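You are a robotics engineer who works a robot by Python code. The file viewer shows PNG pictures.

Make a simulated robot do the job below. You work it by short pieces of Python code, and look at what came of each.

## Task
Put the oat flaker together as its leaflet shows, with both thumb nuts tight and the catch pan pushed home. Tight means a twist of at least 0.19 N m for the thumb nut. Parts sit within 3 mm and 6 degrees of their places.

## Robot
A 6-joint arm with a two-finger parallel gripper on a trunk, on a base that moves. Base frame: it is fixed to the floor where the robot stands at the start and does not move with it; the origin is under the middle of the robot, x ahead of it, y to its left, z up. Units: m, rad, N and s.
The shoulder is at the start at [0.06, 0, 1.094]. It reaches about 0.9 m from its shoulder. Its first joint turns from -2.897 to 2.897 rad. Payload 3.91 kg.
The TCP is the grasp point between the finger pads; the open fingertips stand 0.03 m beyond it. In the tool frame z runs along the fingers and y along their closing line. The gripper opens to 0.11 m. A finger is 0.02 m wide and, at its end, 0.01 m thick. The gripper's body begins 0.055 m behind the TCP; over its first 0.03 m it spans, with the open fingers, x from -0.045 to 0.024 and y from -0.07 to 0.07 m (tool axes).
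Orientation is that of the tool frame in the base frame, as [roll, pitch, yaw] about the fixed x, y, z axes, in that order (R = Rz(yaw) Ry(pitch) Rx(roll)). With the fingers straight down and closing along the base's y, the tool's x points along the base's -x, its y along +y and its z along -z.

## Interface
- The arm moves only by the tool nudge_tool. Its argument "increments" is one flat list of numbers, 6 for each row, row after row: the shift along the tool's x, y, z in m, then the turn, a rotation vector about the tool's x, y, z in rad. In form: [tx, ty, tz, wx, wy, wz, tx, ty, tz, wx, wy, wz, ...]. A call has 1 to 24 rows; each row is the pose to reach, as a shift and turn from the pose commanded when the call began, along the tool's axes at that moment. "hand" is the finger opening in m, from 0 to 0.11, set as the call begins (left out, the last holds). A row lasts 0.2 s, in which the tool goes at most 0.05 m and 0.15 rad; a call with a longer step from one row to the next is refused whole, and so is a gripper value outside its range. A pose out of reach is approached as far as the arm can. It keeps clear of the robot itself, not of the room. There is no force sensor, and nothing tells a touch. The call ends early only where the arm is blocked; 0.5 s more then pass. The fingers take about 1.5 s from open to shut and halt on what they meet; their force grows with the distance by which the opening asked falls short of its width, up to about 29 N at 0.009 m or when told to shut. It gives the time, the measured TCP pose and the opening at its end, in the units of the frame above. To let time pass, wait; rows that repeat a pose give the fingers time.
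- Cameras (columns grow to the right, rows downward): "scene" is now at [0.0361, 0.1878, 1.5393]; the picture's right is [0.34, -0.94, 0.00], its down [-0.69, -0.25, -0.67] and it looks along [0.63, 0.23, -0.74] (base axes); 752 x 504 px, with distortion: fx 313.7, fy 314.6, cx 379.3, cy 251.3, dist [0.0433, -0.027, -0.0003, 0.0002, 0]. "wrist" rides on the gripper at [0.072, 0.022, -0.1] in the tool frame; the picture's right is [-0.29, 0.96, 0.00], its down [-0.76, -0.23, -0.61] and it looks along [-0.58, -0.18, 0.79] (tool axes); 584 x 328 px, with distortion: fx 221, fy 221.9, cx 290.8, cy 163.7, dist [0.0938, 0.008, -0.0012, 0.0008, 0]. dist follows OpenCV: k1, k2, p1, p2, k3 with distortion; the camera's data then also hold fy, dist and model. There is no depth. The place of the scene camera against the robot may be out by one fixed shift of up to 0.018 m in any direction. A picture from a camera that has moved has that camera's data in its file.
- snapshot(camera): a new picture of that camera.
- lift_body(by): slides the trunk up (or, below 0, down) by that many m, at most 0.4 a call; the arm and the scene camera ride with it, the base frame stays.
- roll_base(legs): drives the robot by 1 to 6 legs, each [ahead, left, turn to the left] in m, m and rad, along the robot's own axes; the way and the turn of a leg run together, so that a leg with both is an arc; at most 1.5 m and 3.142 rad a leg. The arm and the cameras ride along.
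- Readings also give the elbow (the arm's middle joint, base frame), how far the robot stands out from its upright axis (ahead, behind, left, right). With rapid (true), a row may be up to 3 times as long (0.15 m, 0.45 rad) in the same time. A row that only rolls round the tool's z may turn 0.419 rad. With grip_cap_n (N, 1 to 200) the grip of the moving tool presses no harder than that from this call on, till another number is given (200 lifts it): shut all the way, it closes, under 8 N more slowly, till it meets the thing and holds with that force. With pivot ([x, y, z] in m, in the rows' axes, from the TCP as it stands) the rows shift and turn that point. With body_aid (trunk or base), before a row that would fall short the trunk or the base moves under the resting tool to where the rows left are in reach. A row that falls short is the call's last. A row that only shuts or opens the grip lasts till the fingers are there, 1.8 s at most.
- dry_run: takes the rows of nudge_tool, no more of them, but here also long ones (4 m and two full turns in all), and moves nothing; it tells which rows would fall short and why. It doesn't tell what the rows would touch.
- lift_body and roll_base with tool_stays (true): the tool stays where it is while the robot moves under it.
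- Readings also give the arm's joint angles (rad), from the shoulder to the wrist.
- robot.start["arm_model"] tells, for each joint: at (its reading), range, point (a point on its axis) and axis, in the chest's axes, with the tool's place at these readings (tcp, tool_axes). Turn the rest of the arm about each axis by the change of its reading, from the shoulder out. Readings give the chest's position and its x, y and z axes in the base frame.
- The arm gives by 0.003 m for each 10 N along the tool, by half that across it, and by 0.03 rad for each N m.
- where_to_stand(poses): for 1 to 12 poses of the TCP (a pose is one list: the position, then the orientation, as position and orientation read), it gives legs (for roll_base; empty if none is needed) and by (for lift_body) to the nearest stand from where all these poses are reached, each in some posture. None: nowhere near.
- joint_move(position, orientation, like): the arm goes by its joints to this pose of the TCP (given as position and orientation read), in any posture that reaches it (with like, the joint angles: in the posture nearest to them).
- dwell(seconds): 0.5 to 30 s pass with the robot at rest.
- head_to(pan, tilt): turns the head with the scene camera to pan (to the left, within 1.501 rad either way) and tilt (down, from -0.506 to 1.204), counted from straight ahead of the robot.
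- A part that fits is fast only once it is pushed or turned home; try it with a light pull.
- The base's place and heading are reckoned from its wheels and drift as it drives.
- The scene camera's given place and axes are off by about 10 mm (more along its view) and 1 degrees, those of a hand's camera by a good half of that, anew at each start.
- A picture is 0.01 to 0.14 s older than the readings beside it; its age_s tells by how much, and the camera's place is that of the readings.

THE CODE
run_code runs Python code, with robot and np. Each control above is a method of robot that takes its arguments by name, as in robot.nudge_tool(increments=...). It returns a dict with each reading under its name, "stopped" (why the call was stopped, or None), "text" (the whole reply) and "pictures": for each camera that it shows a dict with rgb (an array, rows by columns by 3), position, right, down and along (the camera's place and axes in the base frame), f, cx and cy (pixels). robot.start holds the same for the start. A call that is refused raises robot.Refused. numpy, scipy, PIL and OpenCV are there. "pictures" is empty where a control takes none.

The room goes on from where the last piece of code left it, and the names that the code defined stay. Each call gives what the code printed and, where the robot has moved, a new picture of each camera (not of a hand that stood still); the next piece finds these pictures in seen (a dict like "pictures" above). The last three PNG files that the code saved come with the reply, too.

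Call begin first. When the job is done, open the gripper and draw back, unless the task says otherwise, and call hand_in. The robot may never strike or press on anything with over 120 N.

Request:
begin()

```text
The code runs in /workdir/runs/start0.
t: 0.0
position: [0.4572, -0.088, 1.1729]
orientation: [-3.14, 0.001, -3.141]
gripper_width: 0.11
joint angles: [0.22, 0.295, 0.0, 1.405, 0.0, 1.442, -0.22]
elbow: [0.1331, -0.0176, 1.4513]
trunk travel left (down, up): [-0.534, 0.056]
robot x, y, heading: [0.0041, 0.0007, 0.001]
stands out: [0.503, 0.296, 0.296, 0.296]
chest position: [0.0007, -0.0002, 1.0941]
chest axes: [[1.0, 0.0, -0.0005], [0.0, 1.0, -0.0003], [0.0005, 0.0003, 1.0]]
head pan, tilt: [0.347, 0.831]
at 0 s; pictures: scene, wrist
```

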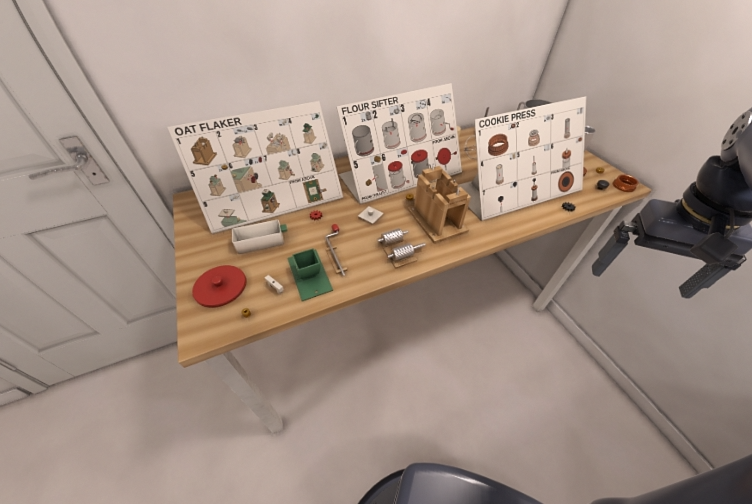

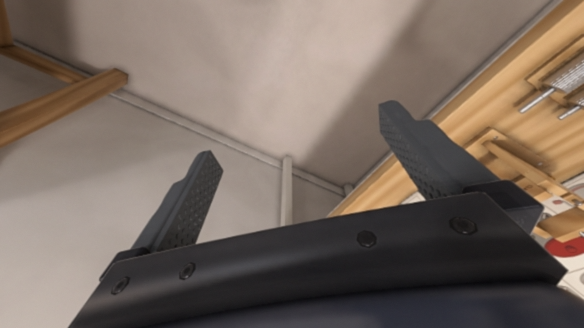

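```python
import numpy as np, cv2
from PIL import Image
s=robot.start
for k,v in s.items():
    if k not in('pictures','text'): print(k,v)
for c,p in s['pictures'].items():
    print(c,{k:(v if k!='rgb' else v.shape) for k,v in p.items()})
im=s['pictures']['scene']['rgb']
Image.fromarray(im[80:340,150:420]).resize((1350,1300),Image.LANCZOS).save('a.png')
Image.fromarray(im[70:300,380:660]).resize((1400,1150),Image.LANCZOS).save('b.png')
```

```text
stopped None
t 0.0
position [0.4572, -0.088, 1.1729]
orientation [-3.14, 0.001, -3.141]
gripper_width 0.11
joint angles [0.22, 0.295, 0.0, 1.405, 0.0, 1.442, -0.22]
elbow [0.1331, -0.0176, 1.4513]
trunk travel left (down, up) [-0.534, 0.056]
robot x, y, heading [0.0041, 0.0007, 0.001]
stands out [0.503, 0.296, 0.296, 0.296]
chest position [0.0007, -0.0002, 1.0941]
chest axes [[1.0, 0.0, -0.0005], [0.0, 1.0, -0.0003], [0.0005, 0.0003, 1.0]]
head pan, tilt [0.347, 0.831]
arm_model {'at': [0.21974, 0.29514, 0.0, 1.40551, 0.0, 1.44094, -0.21956], 'range': [[-2.86234, 2.86234], [-1.46608, 2.05949], [0.0, 0.0], [0.03491, 2.6529], [-2.86234, 2.86234], [-2.00713, 2.00713], [-3.00197, 3.00197]], 'point': [[0.0595, -0.0003, -0.1654], [0.0595, -0.0003, 0.0002], [0.0904, -0.0073, 0.1047], [0.1346, -0.0172, 0.3572], [0.2349, -0.0396, 0.3136], [0.456, -0.089, 0.2841], [0.4561, -0.0889, 0.2141]], 'axis': [[0.0005, 0.0003, -1.0], [0.2179, 0.976, 0.0004], [0.0, 0.0, 0.0], [0.2179, 0.976, 0.0004], [0.9678, -0.216, -0.1291], [0.2179, 0.976, 0.0003], [0.0005, 0.0002, -1.0]], 'slides': [False, False, False, False, False, False, False], 'tcp': [0.4562, -0.0889, 0.0791], 'tool_axes': [[-1.0, 0.0, -0.0005], [0.0, 1.0, 0.0002], [0.0005, 0.0002, -1.0]]}
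scene {'position': array([0.0361, 0.1878, 1.5393]), 'right': array([ 3.407e-01, -9.402e-01,  1.000e-04]), 'down': array([-0.6943, -0.2517, -0.6743]), 'along': array([ 0.6339,  0.2296, -0.7385]), 'f': 313.7, 'cx': 379.3, 'cy': 251.3, 'fy': 314.6, 'dist': array([ 0.0433, -0.027 , -0.0003,  0.0002,  0.    ]), 'model': 'radial', 'age_s': 0.113, 'rgb': (504, 752, 3)}
wrist {'position': array([ 0.386 , -0.0665,  1.2718]), 'right': array([ 2.888e-01,  9.574e-01, -8.000e-04]), 'down': array([ 0.7605, -0.2289,  0.6076]), 'along': array([ 0.5815, -0.1761, -0.7942]), 'f': 221.0, 'cx': 290.8, 'cy': 163.7, 'fy': 221.9, 'dist': array([ 0.0938,  0.008 , -0.0012,  0.0008,  0.    ]), 'model': 'radial', 'age_s': 0.14, 'rgb': (328, 584, 3)}
at 0 s; pictures: a.png, b.png
```

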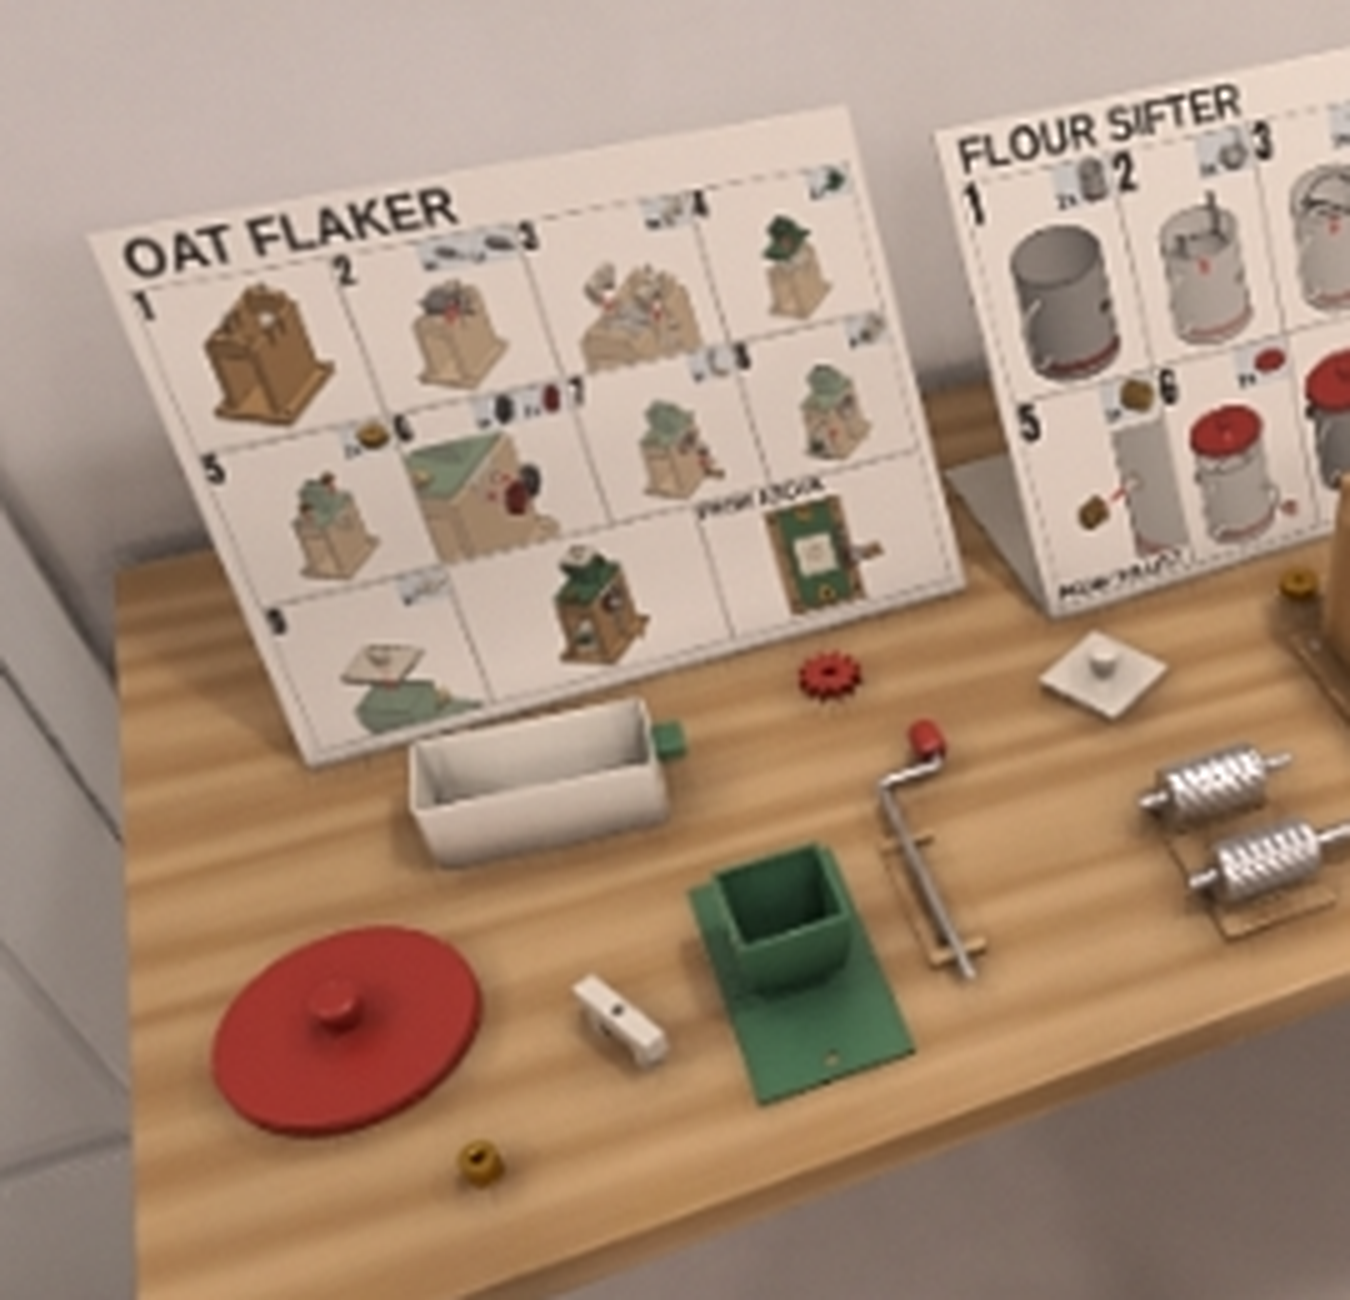

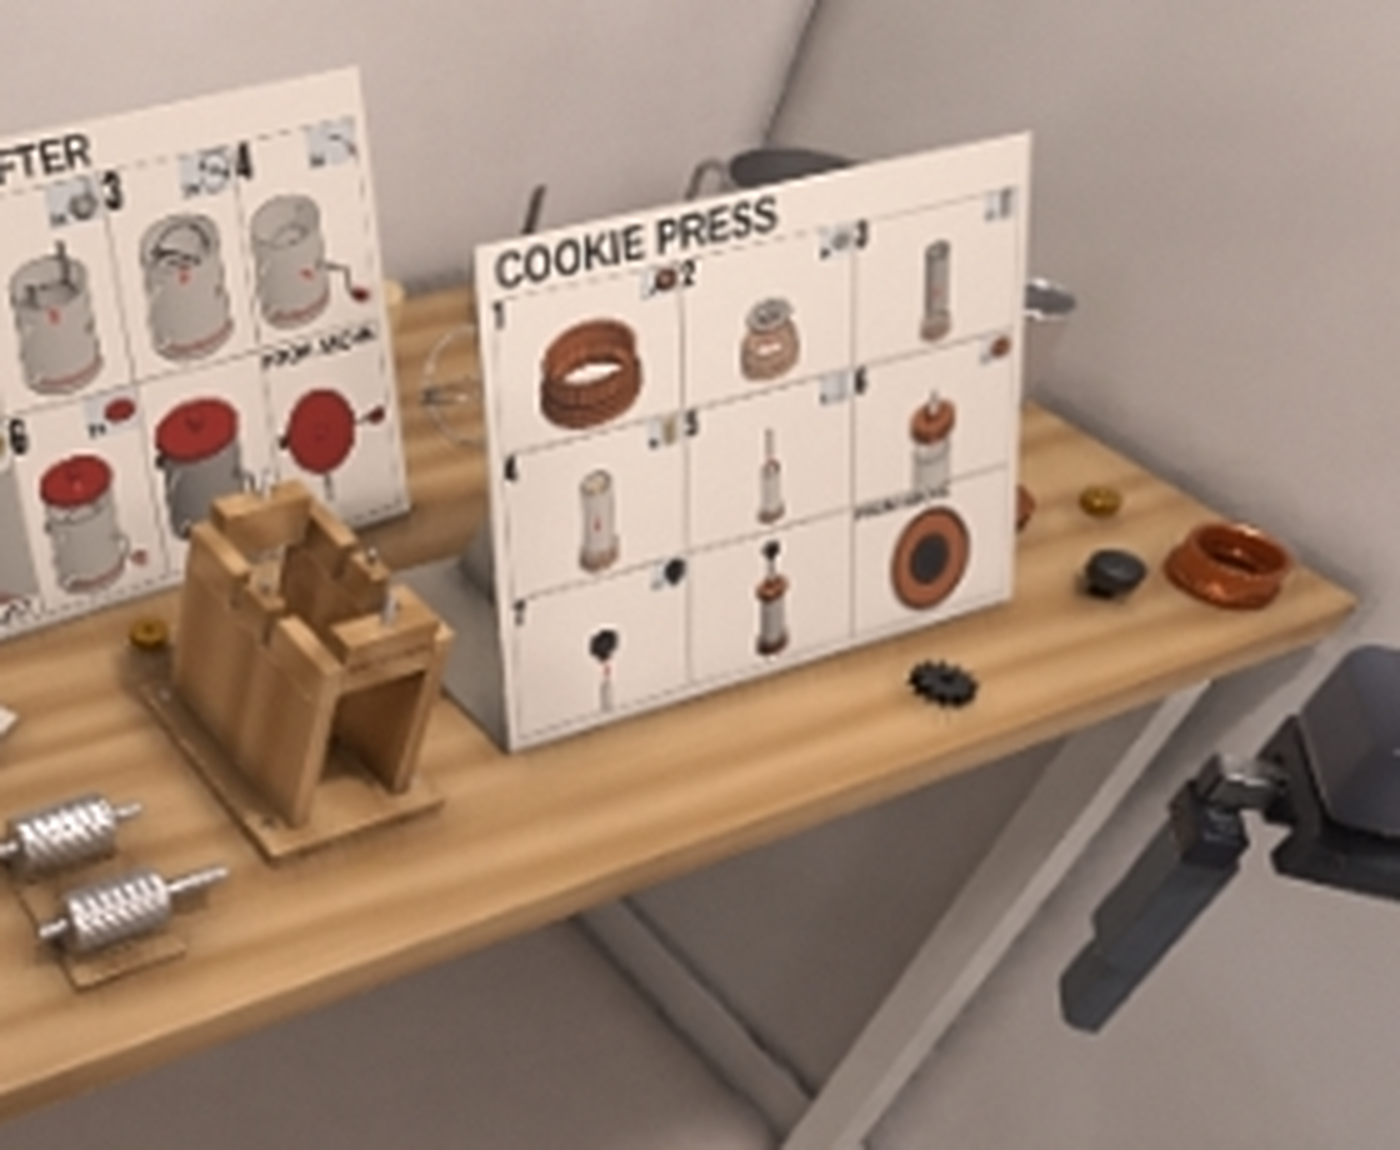

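```python
from scipy.spatial.transform import Rotation as Rot
np.set_printoptions(precision=4,suppress=True,linewidth=150)
def K(p): return np.array([[p['f'],0,p['cx']],[0,p['fy'],p['cy']],[0,0,1.]])
def Rc(p): return np.array([p['right'],p['down'],p['along']]).T
def ray(p,uv):
    n=cv2.undistortPointsIter(np.array([[uv]],float),K(p),np.array(p['dist'],float),None,None,(cv2.TERM_CRITERIA_COUNT|cv2.TERM_CRITERIA_EPS,100,1e-9))[0,0]
    d=Rc(p)@np.array([n[0],n[1],1]); return d/np.linalg.norm(d)
def onz(p,uv,z):
    d=ray(p,uv);o=np.array(p['position']);return o+d*(z-o[2])/d[2]
def proj(p,X):
    X=np.atleast_2d(np.array(X,float));c=(X-np.array(p['position']))@Rc(p)
    uv,_=cv2.projectPoints(c,np.zeros(3),np.zeros(3),K(p),np.array(p['dist'],float));return uv[:,0].squeeze()
def tri(obs):
    A=np.zeros((3,3));b=np.zeros(3)
    for p,uv in obs:
        d=ray(p,uv);M=np.eye(3)-np.outer(d,d);A+=M;b+=M@np.array(p['position'])
    X=np.linalg.solve(A,b)
    return X,[np.round(proj(p,X)-np.array(uv),1) for p,uv in obs]
S0=s['pictures']['scene']
for z in (0.7,0.75,0.8,0.9):
    print(z)
    for n,uv in dict(fl=(179,364),fr=(651,190),bl=(173,194),frame=(440,225),leafL=(212,233),leafR=(343,197),blackgear=(568,206)).items():
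        print('  ',n,onz(S0,uv,z))
print('legs',onz(S0,(278,432),0),onz(S0,(540,311),0))
```

```text
0.7
   fl [0.1859 0.8172 0.7   ]
   fr [ 1.4911 -0.5314  0.7   ]
   bl [0.7667 1.3902 0.7   ]
   frame [0.9681 0.2727 0.7   ]
   leafL [0.6285 1.0761 0.7   ]
   leafR [0.9992 0.7024 0.7   ]
   blackgear [ 1.2571 -0.1949  0.7   ]
0.75
   fl [0.1769 0.7797 0.75  ]
   fr [ 1.4044 -0.4885  0.75  ]
   bl [0.7231 1.3186 0.75  ]
   frame [0.9126 0.2677 0.75  ]
   leafL [0.5932 1.0232 0.75  ]
   leafR [0.9418 0.6717 0.75  ]
   blackgear [ 1.1843 -0.1721  0.75  ]
0.8
   fl [0.168  0.7422 0.8   ]
   fr [ 1.3177 -0.4457  0.8   ]
   bl [0.6796 1.2469 0.8   ]
   frame [0.8571 0.2626 0.8   ]
   leafL [0.5579 0.9703 0.8   ]
   leafR [0.8844 0.6411 0.8   ]
   blackgear [ 1.1116 -0.1493  0.8   ]
0.9
   fl [0.1502 0.6672 0.9   ]
   fr [ 1.1444 -0.36    0.9   ]
   bl [0.5926 1.1037 0.9   ]
   frame [0.746  0.2525 0.9   ]
   leafL [0.4873 0.8644 0.9   ]
   leafR [0.7697 0.5797 0.9   ]
   blackgear [ 0.9661 -0.1037  0.9   ]
legs [0.2167 0.7187 0.    ] [ 1.2391 -0.3358  0.    ]
at 0 s; pictures: none, as the robot has not moved
```

```python
def show(r):
    print({k:v for k,v in r.items() if k not in('pictures','text','chest axes','elbow','stands out')})
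r=robot.roll_base(legs=[[0,0,0.77]]);show(r)
r=robot.head_to(pan=0.0,tilt=0.75);show(r)
```

```text
{'stopped': None, 't': 2.4, 'position': [0.3909, 0.2537, 1.173], 'orientation': [-3.139, 0.0, -2.377], 'gripper_width': 0.11, 'joint angles': [0.218, 0.295, 0.0, 1.403, -0.002, 1.442, -0.218], 'trunk travel left (down, up)': [-0.534, 0.056], 'robot x, y, heading': [0.0023, -0.0016, 0.765], 'chest position': [0.0004, 0.0001, 1.0941], 'head pan, tilt': [0.347, 0.831]}
{'stopped': None, 't': 3.7, 'position': [0.3911, 0.2533, 1.173], 'orientation': [-3.141, 0.0, -2.377], 'gripper_width': 0.11, 'joint angles': [0.22, 0.297, 0.0, 1.403, 0.0, 1.442, -0.22], 'trunk travel left (down, up)': [-0.534, 0.056], 'robot x, y, heading': [0.0023, -0.0016, 0.765], 'chest position': [0.0004, 0.0001, 1.0941], 'head pan, tilt': [0.0, 0.75]}
at 4 s; pictures: scene, wrist
```

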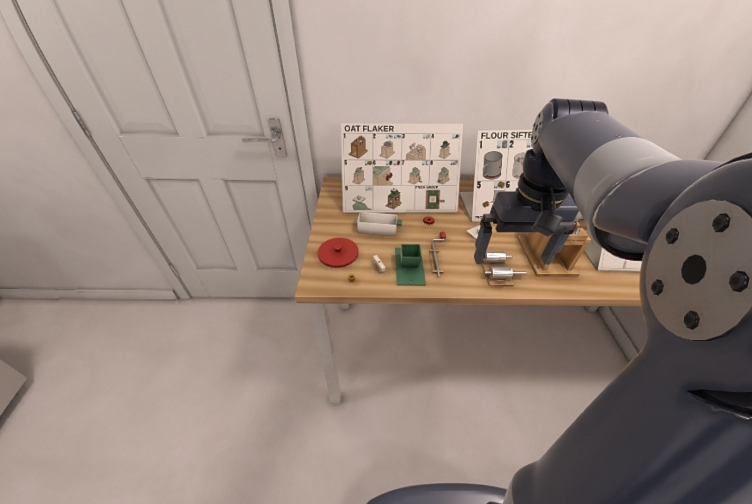

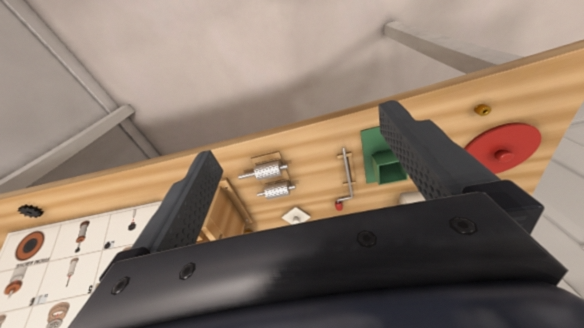

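```python
S1=seen['scene'];W1=seen['wrist']
print(S1['position'],S1['along'],W1['position'])
def crop(p,box,k,name,grid=True):
    x0,y0,x1,y1=box
    im=p['rgb'] if isinstance(p,dict) else p
    H,W=im.shape[:2];x0=max(0,x0);y0=max(0,y0);x1=min(W,x1);y1=min(H,y1)
    c=np.array(Image.fromarray(im[y0:y1,x0:x1]).resize(((x1-x0)*k,(y1-y0)*k),Image.BICUBIC))
    if grid:
        st=10 if k>=6 else 20 if k>=3 else 50
        for x in range((x0//st+1)*st,x1,st):
            X=int((x-x0+.5)*k);cv2.line(c,(X,0),(X,8),(0,255,255),1);cv2.putText(c,str(x),(X-12,20),0,0.4,(0,255,255),1)
        for y in range((y0//st+1)*st,y1,st):
            Y=int((y-y0+.5)*k);cv2.line(c,(0,Y),(8,Y),(0,255,255),1);cv2.putText(c,str(y),(10,Y+4),0,0.4,(0,255,255),1)
    if name: Image.fromarray(c).save(name)
    return c
print(tri([(S0,(246,313)),(S1,(351.5,278)),(W1,(482,110))]))
print(tri([(S0,(217,280.5)),(S1,(338,247)),(W1,(504,157))]))
print(tri([(S0,(335.5,228)),(S1,(442.5,235)),(W1,(339,206))]))
print(tri([(S0,(568,206)),(W1,(30,211))]))
crop(S1,(290,110,620,320),4,'a.png')
```

```text
[-0.0715  0.1436  1.5475] [ 0.5277  0.5051 -0.6829] [0.3258 0.2192 1.2721]
(array([0.3331, 0.6568, 0.8276]), [array([ 2.6, -1.7]), array([-1.8,  0.7]), array([ 1.1, -0.2])])
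(array([0.3879, 0.7834, 0.8415]), [array([ 3.1, -1.5]), array([-2. ,  0.4]), array([ 1.1, -0.3])])
(array([0.7248, 0.5907, 0.8017]), [array([ 1.6, -0.8]), array([-1.3,  0.2]), array([ 0.4, -0.3])])
(array([ 0.9381, -0.0963,  0.9164]), [array([0.1, 0.9]), array([-0.2,  1.2])])
at 4 s; pictures: a.png
```

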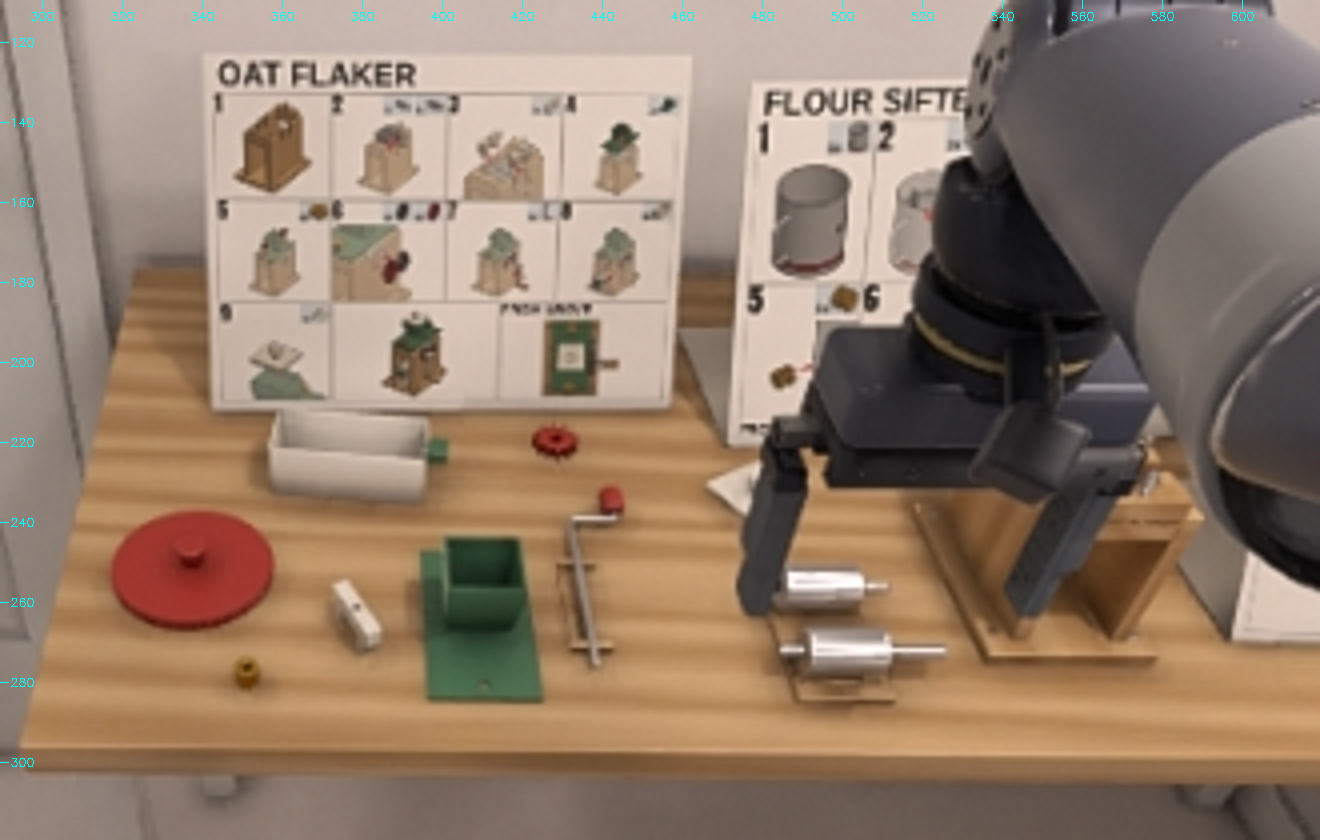

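```python
ST={}
def upd(r):
    ST['r']=r;ST['p']=np.array(r['position'],float);ST['R']=Rot.from_euler('xyz',r['orientation']).as_matrix()
    ST['w']=r['gripper_width'];ST['q']=np.array(r['joint angles']);ST['base']=np.array(r['robot x, y, heading'])
    return r
upd(r)
r=upd(robot.roll_base(legs=[[0.22,0,0]]));show(r)
r=upd(robot.head_to(pan=-0.05,tilt=0.65));show(r)
sn=robot.snapshot(camera='scene');print(sn.keys());S2=sn['pictures']['scene']
crop(S2,(270,90,520,340),5,'a.png')
```

```text
{'stopped': None, 't': 5.6, 'position': [0.5503, 0.4065, 1.1734], 'orientation': [-3.141, -0.001, -2.375], 'gripper_width': 0.11, 'joint angles': [0.22, 0.297, 0.0, 1.403, 0.0, 1.442, -0.22], 'trunk travel left (down, up)': [-0.534, 0.056], 'robot x, y, heading': [0.1577, 0.1542, 0.763], 'chest position': [0.1592, 0.1539, 1.0943], 'head pan, tilt': [0.0, 0.75]}
{'stopped': None, 't': 6.7, 'position': [0.5501, 0.4063, 1.1735], 'orientation': [-3.141, -0.001, -2.375], 'gripper_width': 0.11, 'joint angles': [0.22, 0.295, 0.0, 1.403, 0.0, 1.442, -0.22], 'trunk travel left (down, up)': [-0.534, 0.056], 'robot x, y, heading': [0.1576, 0.1542, 0.763], 'chest position': [0.159, 0.1538, 1.0943], 'head pan, tilt': [-0.052, 0.649]}
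dict_keys(['stopped', 'text', 'taken', 'pictures'])
at 7 s; pictures: scene, wrist, a.png
```

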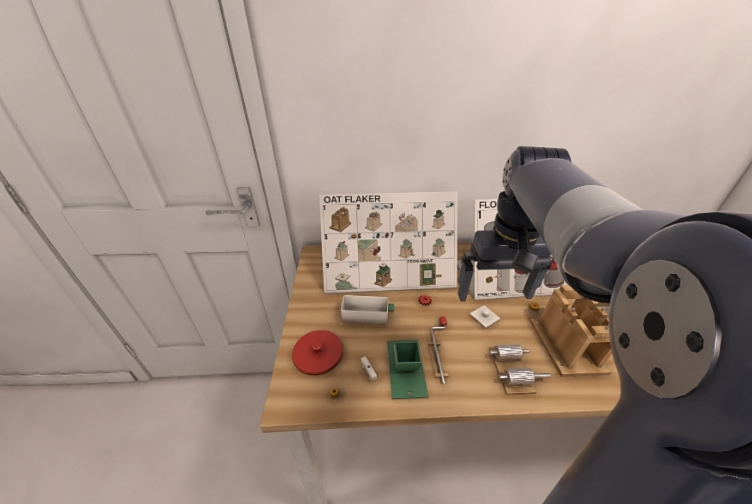

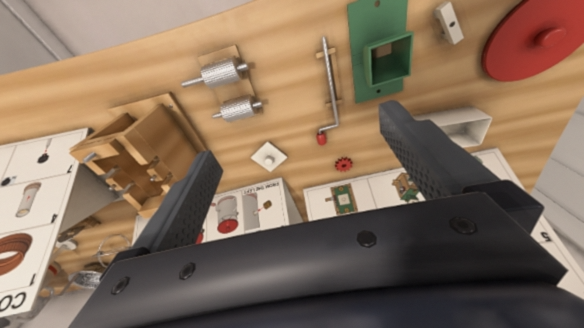

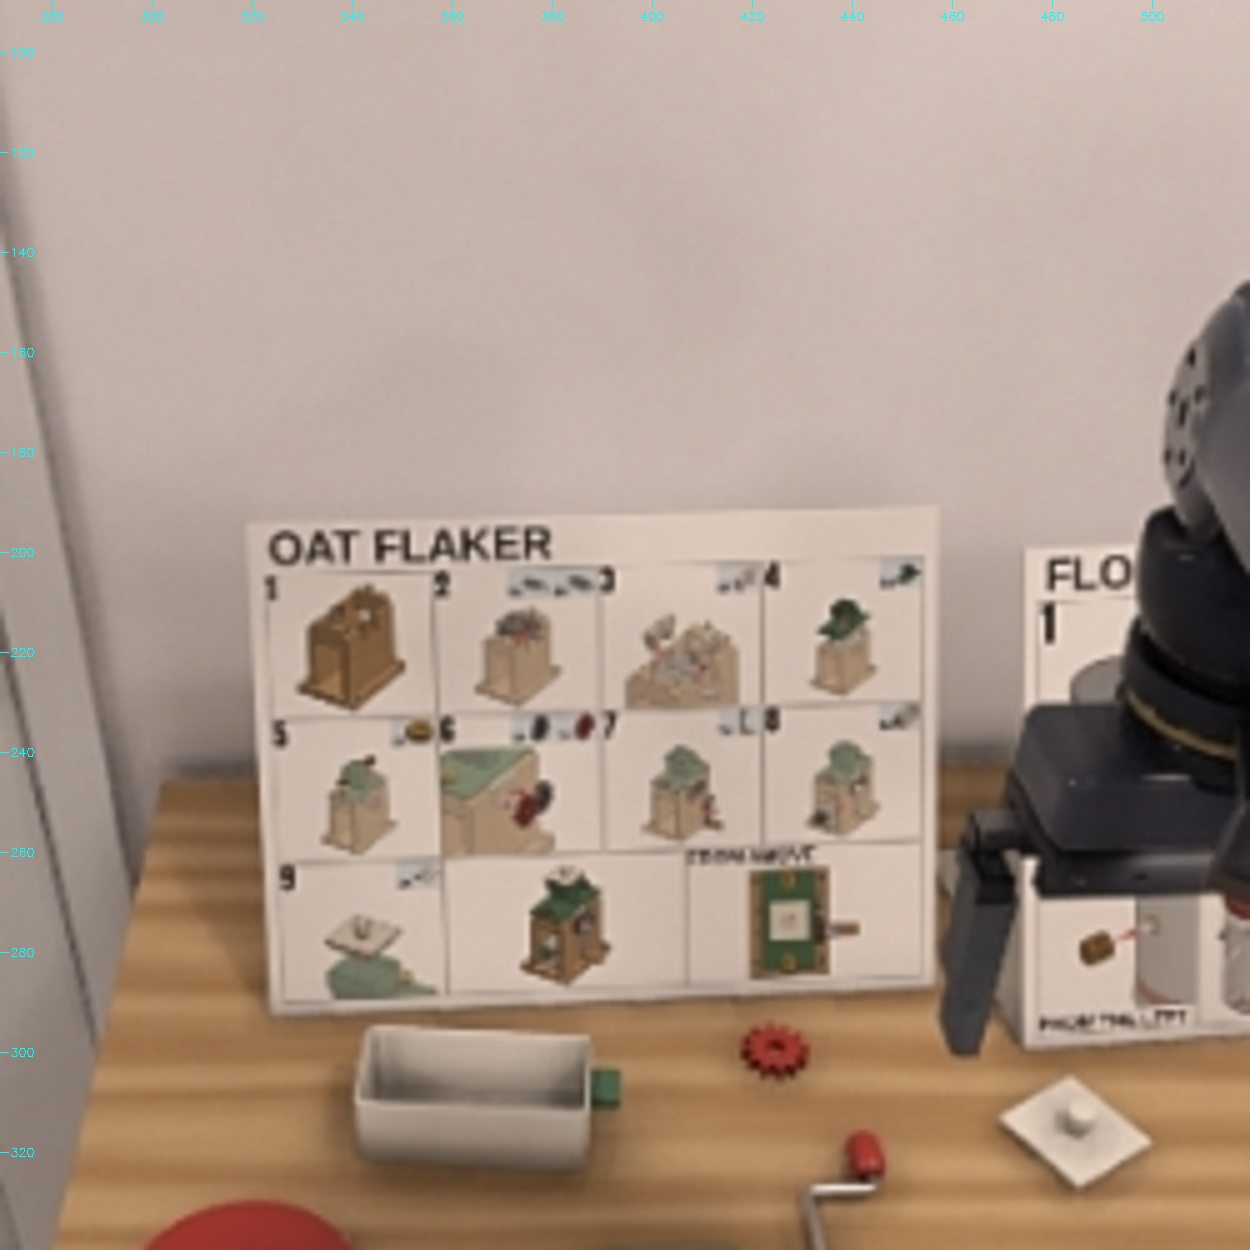

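```python
S2=seen['scene'];W2=seen['wrist']
TH=0.765
RT=Rot.from_euler('z',TH).as_matrix()
def toT(X): return np.array(X)@RT
def toW(X): return RT@np.array(X,float)
def tt(n,obs):
    X,e=tri(obs);print(n,toT(X),e);return X
tt('leaf BL',[(S0,(212,233)),(S1,(342.5,211.5)),(S2,(324,292.5))])
tt('leaf BR',[(S0,(343,197)),(S1,(457,211)),(S2,(456,287))])
tt('leaf TL',[(S0,(167.5,126)),(S1,(340.5,123.5)),(S2,(319,194))])
tt('leaf TR',[(S0,(319.5,101)),(S1,(462,124)),(S2,(457,191))])
tt('red gear',[(S0,(316,215)),(S1,(428.5,219.5)),(S2,(424.5,299.5)),(W2,(343.5,164))])
tt('lid knob',[(S0,(371,211)),(S2,(485,312.5)),(W2,(269,161))])
tt('nut',[(S0,(246,313)),(S1,(351.5,278)),(S2,(334.5,392)),(W1,(482,110))])
tt('table FL',[(S0,(179,360)),(S1,(295.5,296)),(S2,(260,425))])
```

```text
leaf BL [0.951  0.2819 0.8973] [array([1.9, 0.1]), array([-0.2, -0.6]), array([-1.3,  0.3])]
leaf BR [ 0.9609 -0.1203  0.8925] [array([1.4, 0.7]), array([-0.8, -0.8]), array([-0.3, -0.1])]
leaf TL [1.0646 0.2772 1.1604] [array([2.9, 1.3]), array([-0.5, -1.7]), array([-1.2,  0.5])]
leaf TR [ 1.0933 -0.1176  1.1463] [array([1.4, 1.4]), array([-0.6, -1.5]), array([-0.4,  0.1])]
red gear [ 0.9676 -0.0294  0.841 ] [array([3.3, 0.7]), array([0.1, 1.2]), array([-0.2, -1.2]), array([4.6, 1.4])]
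lid knob [ 0.8735 -0.1872  0.8788] [array([2.5, 0.4]), array([ 0.9, -1.5]), array([ 4.5, -1.1])]
nut [0.6854 0.2385 0.8364] [array([ 3.9, -1.1]), array([-0.7,  1.1]), array([-1.6, -3. ]), array([ 2.6, -2.1])]
table FL [0.5947 0.3828 0.8732] [array([2.9, 0.1]), array([-0.6, -0.9]), array([-1.6,  0.2])]
at 7 s; pictures: none, as the robot has not moved
```

```python
from scipy.spatial.transform import Slerp
import time
# all my poses are in table frame T (base frame turned by TH)
def cur(): return RT.T@ST['p'], RT.T@ST['R']
def rows_for(path,step=0.03,rstep=0.12,p0=None,R0=None):
    if p0 is None: p0,R0=cur()
    rows=[];pp,RR=p0,R0
    for p,R in path:
        p=np.array(p,float)
        rv=Rot.from_matrix(RR.T@R).as_rotvec()
        n=max(1,int(np.ceil(max(np.linalg.norm(p-pp)/step,np.linalg.norm(rv)/rstep)-1e-6)))
        for i in range(1,n+1):
            pi=pp+(p-pp)*i/n;Ri=RR@Rot.from_rotvec(rv*i/n).as_matrix()
            rows.append((pi,Ri))
        pp,RR=p,R
    return rows
def rel(rows,p0,R0):
    out=[]
    for p,R in rows: out+=list(R0.T@(p-p0))+list(Rot.from_matrix(R0.T@R).as_rotvec())
    return [float(x) for x in out]
def rep(tag=''):
    p,R=cur();r=ST['r']
    print(tag,'t',r['t'],'p',p,'z',np.round(R[:,2],3),'y',np.round(R[:,1],3),'w',ST['w'],'q',np.round(ST['q'],2),'STOP:'+str(r['stopped']) if r['stopped'] else '')
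def go(path,step=0.035,rstep=0.13,hand=None,quiet=False,**kw):
    if isinstance(path,tuple): path=[path]
    p0,R0=cur();rows=rows_for(path,step,rstep)
    while rows:
        ch,rows=rows[:24],rows[24:]
        if hand is not None: kw['hand']=hand
        r=upd(robot.nudge_tool(increments=rel(ch,p0,R0),**kw))
        if r['stopped']: print('STOPPED',r['stopped'],r['text']);break
        p0,R0=ch[-1]
    if not quiet: rep()
    return r
def dry(path):
    if isinstance(path,tuple): path=[path]
    p0,R0=cur()
    r=robot.dry_run(increments=rel([(np.array(p,float),R) for p,R in path],p0,R0));print(r['text']);return r
def Rdown(yaw=0.): # fingers down, camera toward robot at yaw 0
    return Rot.from_euler('z',yaw).as_matrix()@np.diag([-1.,1,-1])
def Rx(a): return Rot.from_euler('x',a).as_matrix()
def Ry(a): return Rot.from_euler('y',a).as_matrix()
def Rz(a): return Rot.from_euler('z',a).as_matrix()
# camera in tool frame as given
CP=ST['R'].T@(W2['position']-ST['p']);CR=ST['R'].T@Rc(W2);print(CP,CR)
Rv=Ry(-np.radians(55))@Rdown(0)
print(Rv)
cam=np.array([0.78,0.08,1.12]);pv=cam-Rv@CP;print(pv)
dry((pv,Rv))
```

```text
[ 0.0704  0.0215 -0.0976] [[-0.2912 -0.76   -0.581 ]
 [ 0.9567 -0.2309 -0.1774]
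 [ 0.0006 -0.6074  0.7942]]
[[-0.5736  0.      0.8192]
 [ 0.      1.      0.    ]
 [-0.8192  0.     -0.5736]]
[0.9004 0.0585 1.1216]
every row is in reach
at 7 s; pictures: scene, wrist
```

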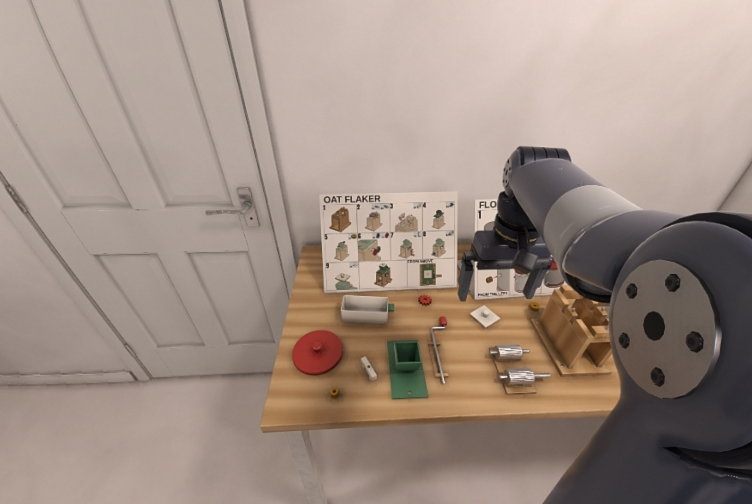

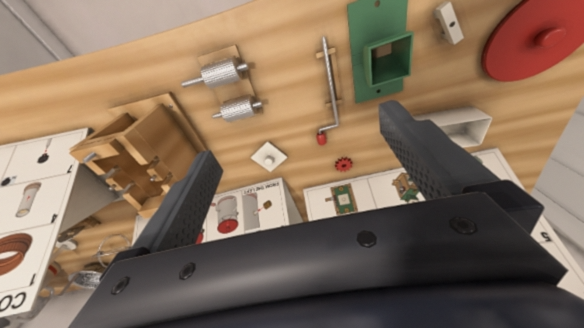

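```python
go([(np.array([0.75,0.05,1.17]),Ry(-np.radians(30))@Rdown(0)),(pv,Rv)])
SH=[]
def snap(c='wrist'):
    p=robot.snapshot(camera=c)['pictures'][c];p=dict(p)
    p['tp'],p['tR']=cur();p['w']=ST['w'];p['base']=ST['base'].copy();p['cam']=c;p['q']=ST['q'].copy()
    p['position']=toT(p['position'])
    for k in('right','down','along'):p[k]=toT(p[k])
    p['id']=len(SH);SH.append(p);return p
a=snap()
Image.fromarray(a['rgb'][::-1,::-1]).resize((584*3,328*3),Image.BICUBIC).save('a.png')
```

```text
t 9.9 p [0.9007 0.0576 1.1213] z [ 0.818  0.001 -0.575] y [-0.004  1.    -0.003] w 0.11 q [-0.13  0.56  0.    1.48 -0.62  0.18  0.68]
at 10 s; pictures: scene, wrist, a.png
```

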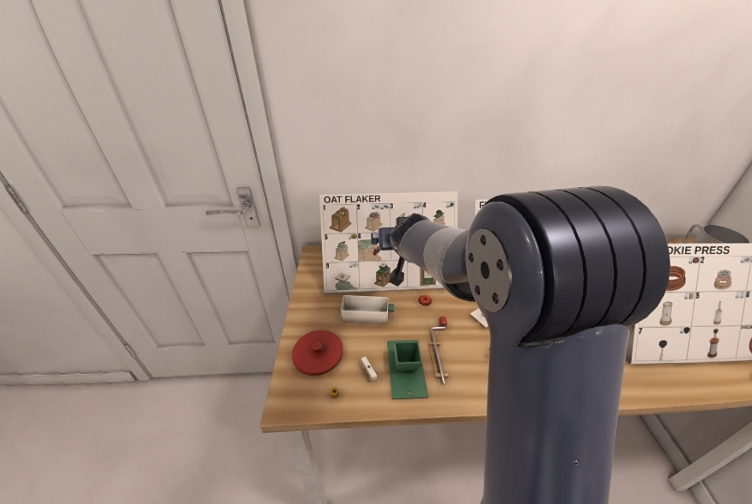

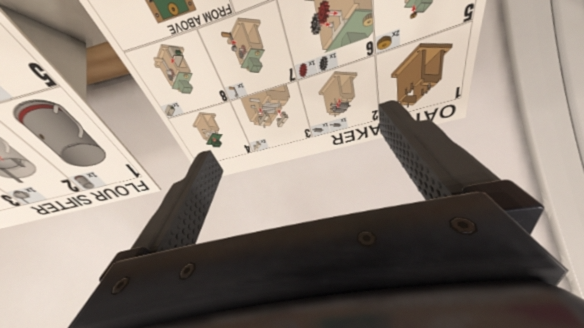

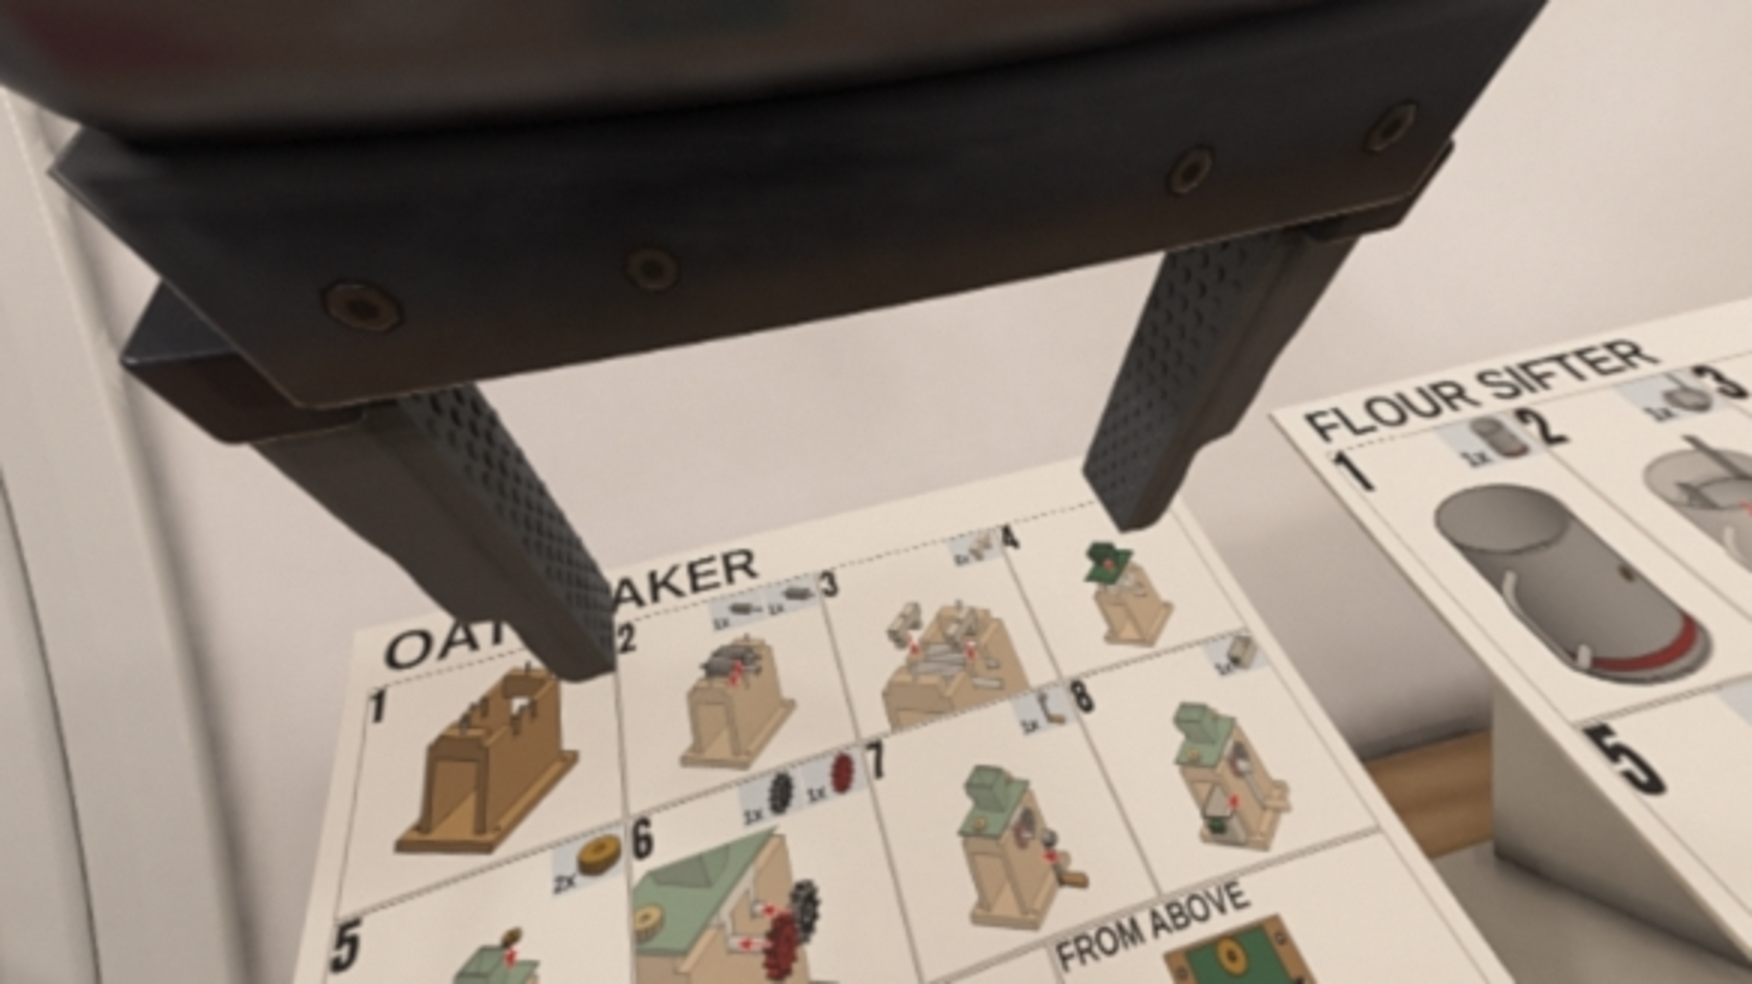

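```python
Rv2=Ry(-np.radians(40))@Rdown(0)
go((np.array([0.80,0.17,1.14])-Rv2@CP,Rv2))
b=snap()
crop(a,(60,0,500,200),3,'a.png');crop(b,(40,0,540,220),3,'b.png')
```

```text
t 11.0 p [0.9173 0.1508 1.1102] z [ 0.642 -0.    -0.767] y [0.004 1.    0.004] w 0.11 q [-0.29  0.7   0.    1.16 -0.31  0.63  0.48]
at 11 s; pictures: scene, wrist, a.png, b.png
```

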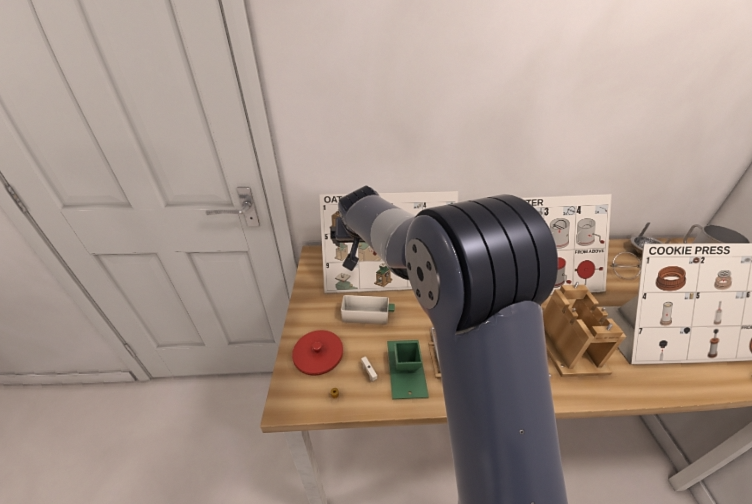

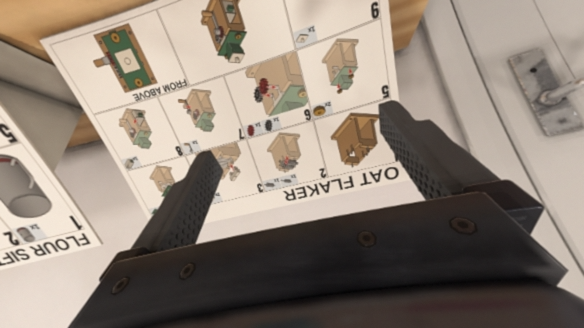

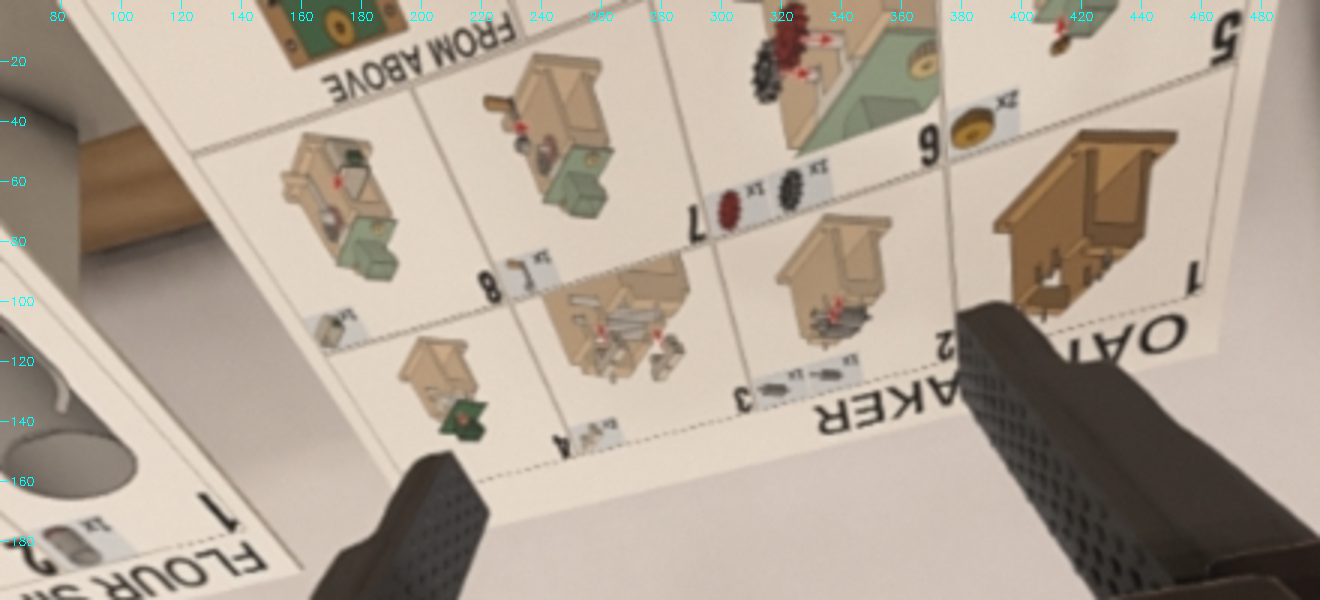

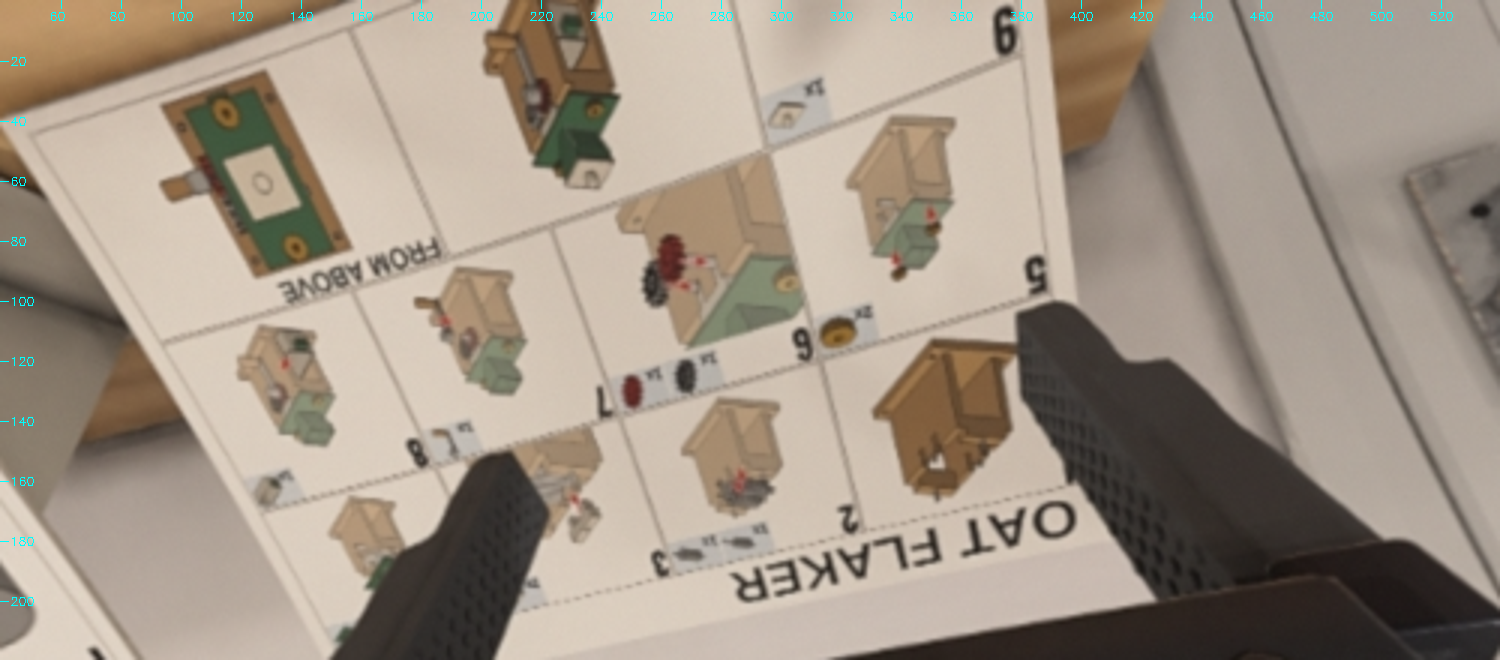

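```python
def px(x,y,box,k): return (box[0]+x/k-.5,box[1]+y/k-.5)
A=lambda x,y:px(x,y,(60,0),3);B=lambda x,y:px(x,y,(40,0),3)
pts=[]
for ua,ub in [((193,153),(163,342)),((413,89),(356,292)),((713,241),(622,418)),((945,166),(821,362)),((1236,63),(1050,293)),((327,354),(264,513)),((755,409),(674,572)),((650,0),(552,227))]:
    X,e=tri([(a,A(*ua)),(b,B(*ub))]);print(X,e);pts.append(X)
pts=np.array(pts);c0=pts.mean(0);u_,s_,vt=np.linalg.svd(pts-c0);print(vt,s_)
```

```text
[ 1.0452 -0.1408  0.9392] [array([-0.1, -0.3]), array([0. , 0.2])]
[ 1.0481 -0.0421  0.9395] [array([-0. , -0.3]), array([0.1, 0.2])]
[1.0908 0.0604 1.016 ] [array([ 0., -0.]), array([ 0., -0.])]
[1.0883 0.1615 1.0169] [array([ 0. , -0.1]), array([0. , 0.1])]
[1.0829 0.2596 1.0184] [array([ 0.1, -0.3]), array([-0. ,  0.2])]
[ 1.0905 -0.1408  1.0162] [array([ 0., -0.]), array([0., 0.])]
[1.1319 0.0598 1.0906] [array([ 0. , -0.5]), array([-0. ,  0.4])]
[1.0451 0.0601 0.9405] [array([ 0., -1.]), array([0.1, 0.7])]
[[ 0.0812  0.982   0.1704]
 [ 0.4947 -0.1882  0.8485]
 [-0.8653 -0.0154  0.5011]] [0.3746 0.1495 0.0048]
at 11 s; pictures: none, as the robot has not moved
```

```python
Ln=np.array([-0.866,-0.012,0.5]);Ln/=np.linalg.norm(Ln);Lx=np.cross(np.array([0,0,1.]),Ln);Lx/=np.linalg.norm(Lx);Ly=np.cross(Ln,Lx)
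L0=np.array([1.0895,0.0604,1.0163]);print(Lx,Ly)
def rect(p,O,ex,ey,xr,yr,ppm):
    xs=np.arange(xr[0],xr[1],1/ppm);ys=np.arange(yr[1],yr[0],-1/ppm)
    G=O+xs[None,:,None]*ex+ys[:,None,None]*ey
    uv=fproj(p,G.reshape(-1,3)).reshape(len(ys),len(xs),2).astype(np.float32)
    return cv2.remap(p['rgb'],uv[...,0],uv[...,1],cv2.INTER_CUBIC)
def fproj(p,X):
    c=(np.atleast_2d(X)-np.array(p['position']))@Rc(p)
    x=c[:,0]/c[:,2];y=c[:,1]/c[:,2];r2=x*x+y*y;k1,k2,p1,p2,k3=p['dist']
    f=1+k1*r2+k2*r2*r2+k3*r2**3
    u=(x*f+2*p1*x*y+p2*(r2+2*x*x))*p['f']+p['cx'];v=(y*f+p1*(r2+2*y*y)+2*p2*x*y)*p['fy']+p['cy']
    bad=(c[:,2]<=0)|(r2>4);u[bad]=-1e4;v[bad]=-1e4
    return np.stack([u,v],1)
LV={}
def leafview(x,y,d=0.178):
    tgt=L0+Lx*x+Ly*y;cam=tgt+Ln*d
    go((cam-Rv2@CP,Rv2),step=0.03);p=snap();LV[(x,y)]=p;return p
p1=leafview(-0.10,0.045);p2=leafview(0.0,0.045);p3=leafview(0.1,0.045)
Image.fromarray(rect(p1,L0,Lx,Ly,(-0.205,0.005),(-0.005,0.095),7000)).save('a.png')
Image.fromarray(rect(p2,L0,Lx,Ly,(-0.105,0.105),(-0.005,0.095),7000)).save('b.png')
Image.fromarray(rect(p3,L0,Lx,Ly,(-0.005,0.205),(-0.005,0.095),7000)).save('c.png')
```

```text
[ 0.0139 -0.9999  0.    ] [0.4999 0.0069 0.866 ]
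 t 12.6 p [1.0745 0.1368 1.1157] z [ 0.643 -0.004 -0.766] y [ 0.002  1.    -0.004] w 0.11 q [-0.2   1.26  0.    0.1  -0.15  1.09  0.23] 
 t 14.5 p [1.0722 0.0378 1.1148] z [ 0.644  0.006 -0.765] y [-0.004  1.     0.004] w 0.11 q [-0.05  1.16  0.    0.31 -0.04  0.97  0.06] 
 t 15.7 p [ 1.0752 -0.0641  1.114 ] z [ 0.642  0.001 -0.767] y [-0.002  1.    -0.   ] w 0.11 q [ 0.1   1.19  0.    0.24  0.08  1.01 -0.12]
at 16 s; pictures: scene, wrist, a.png, b.png, c.png
```

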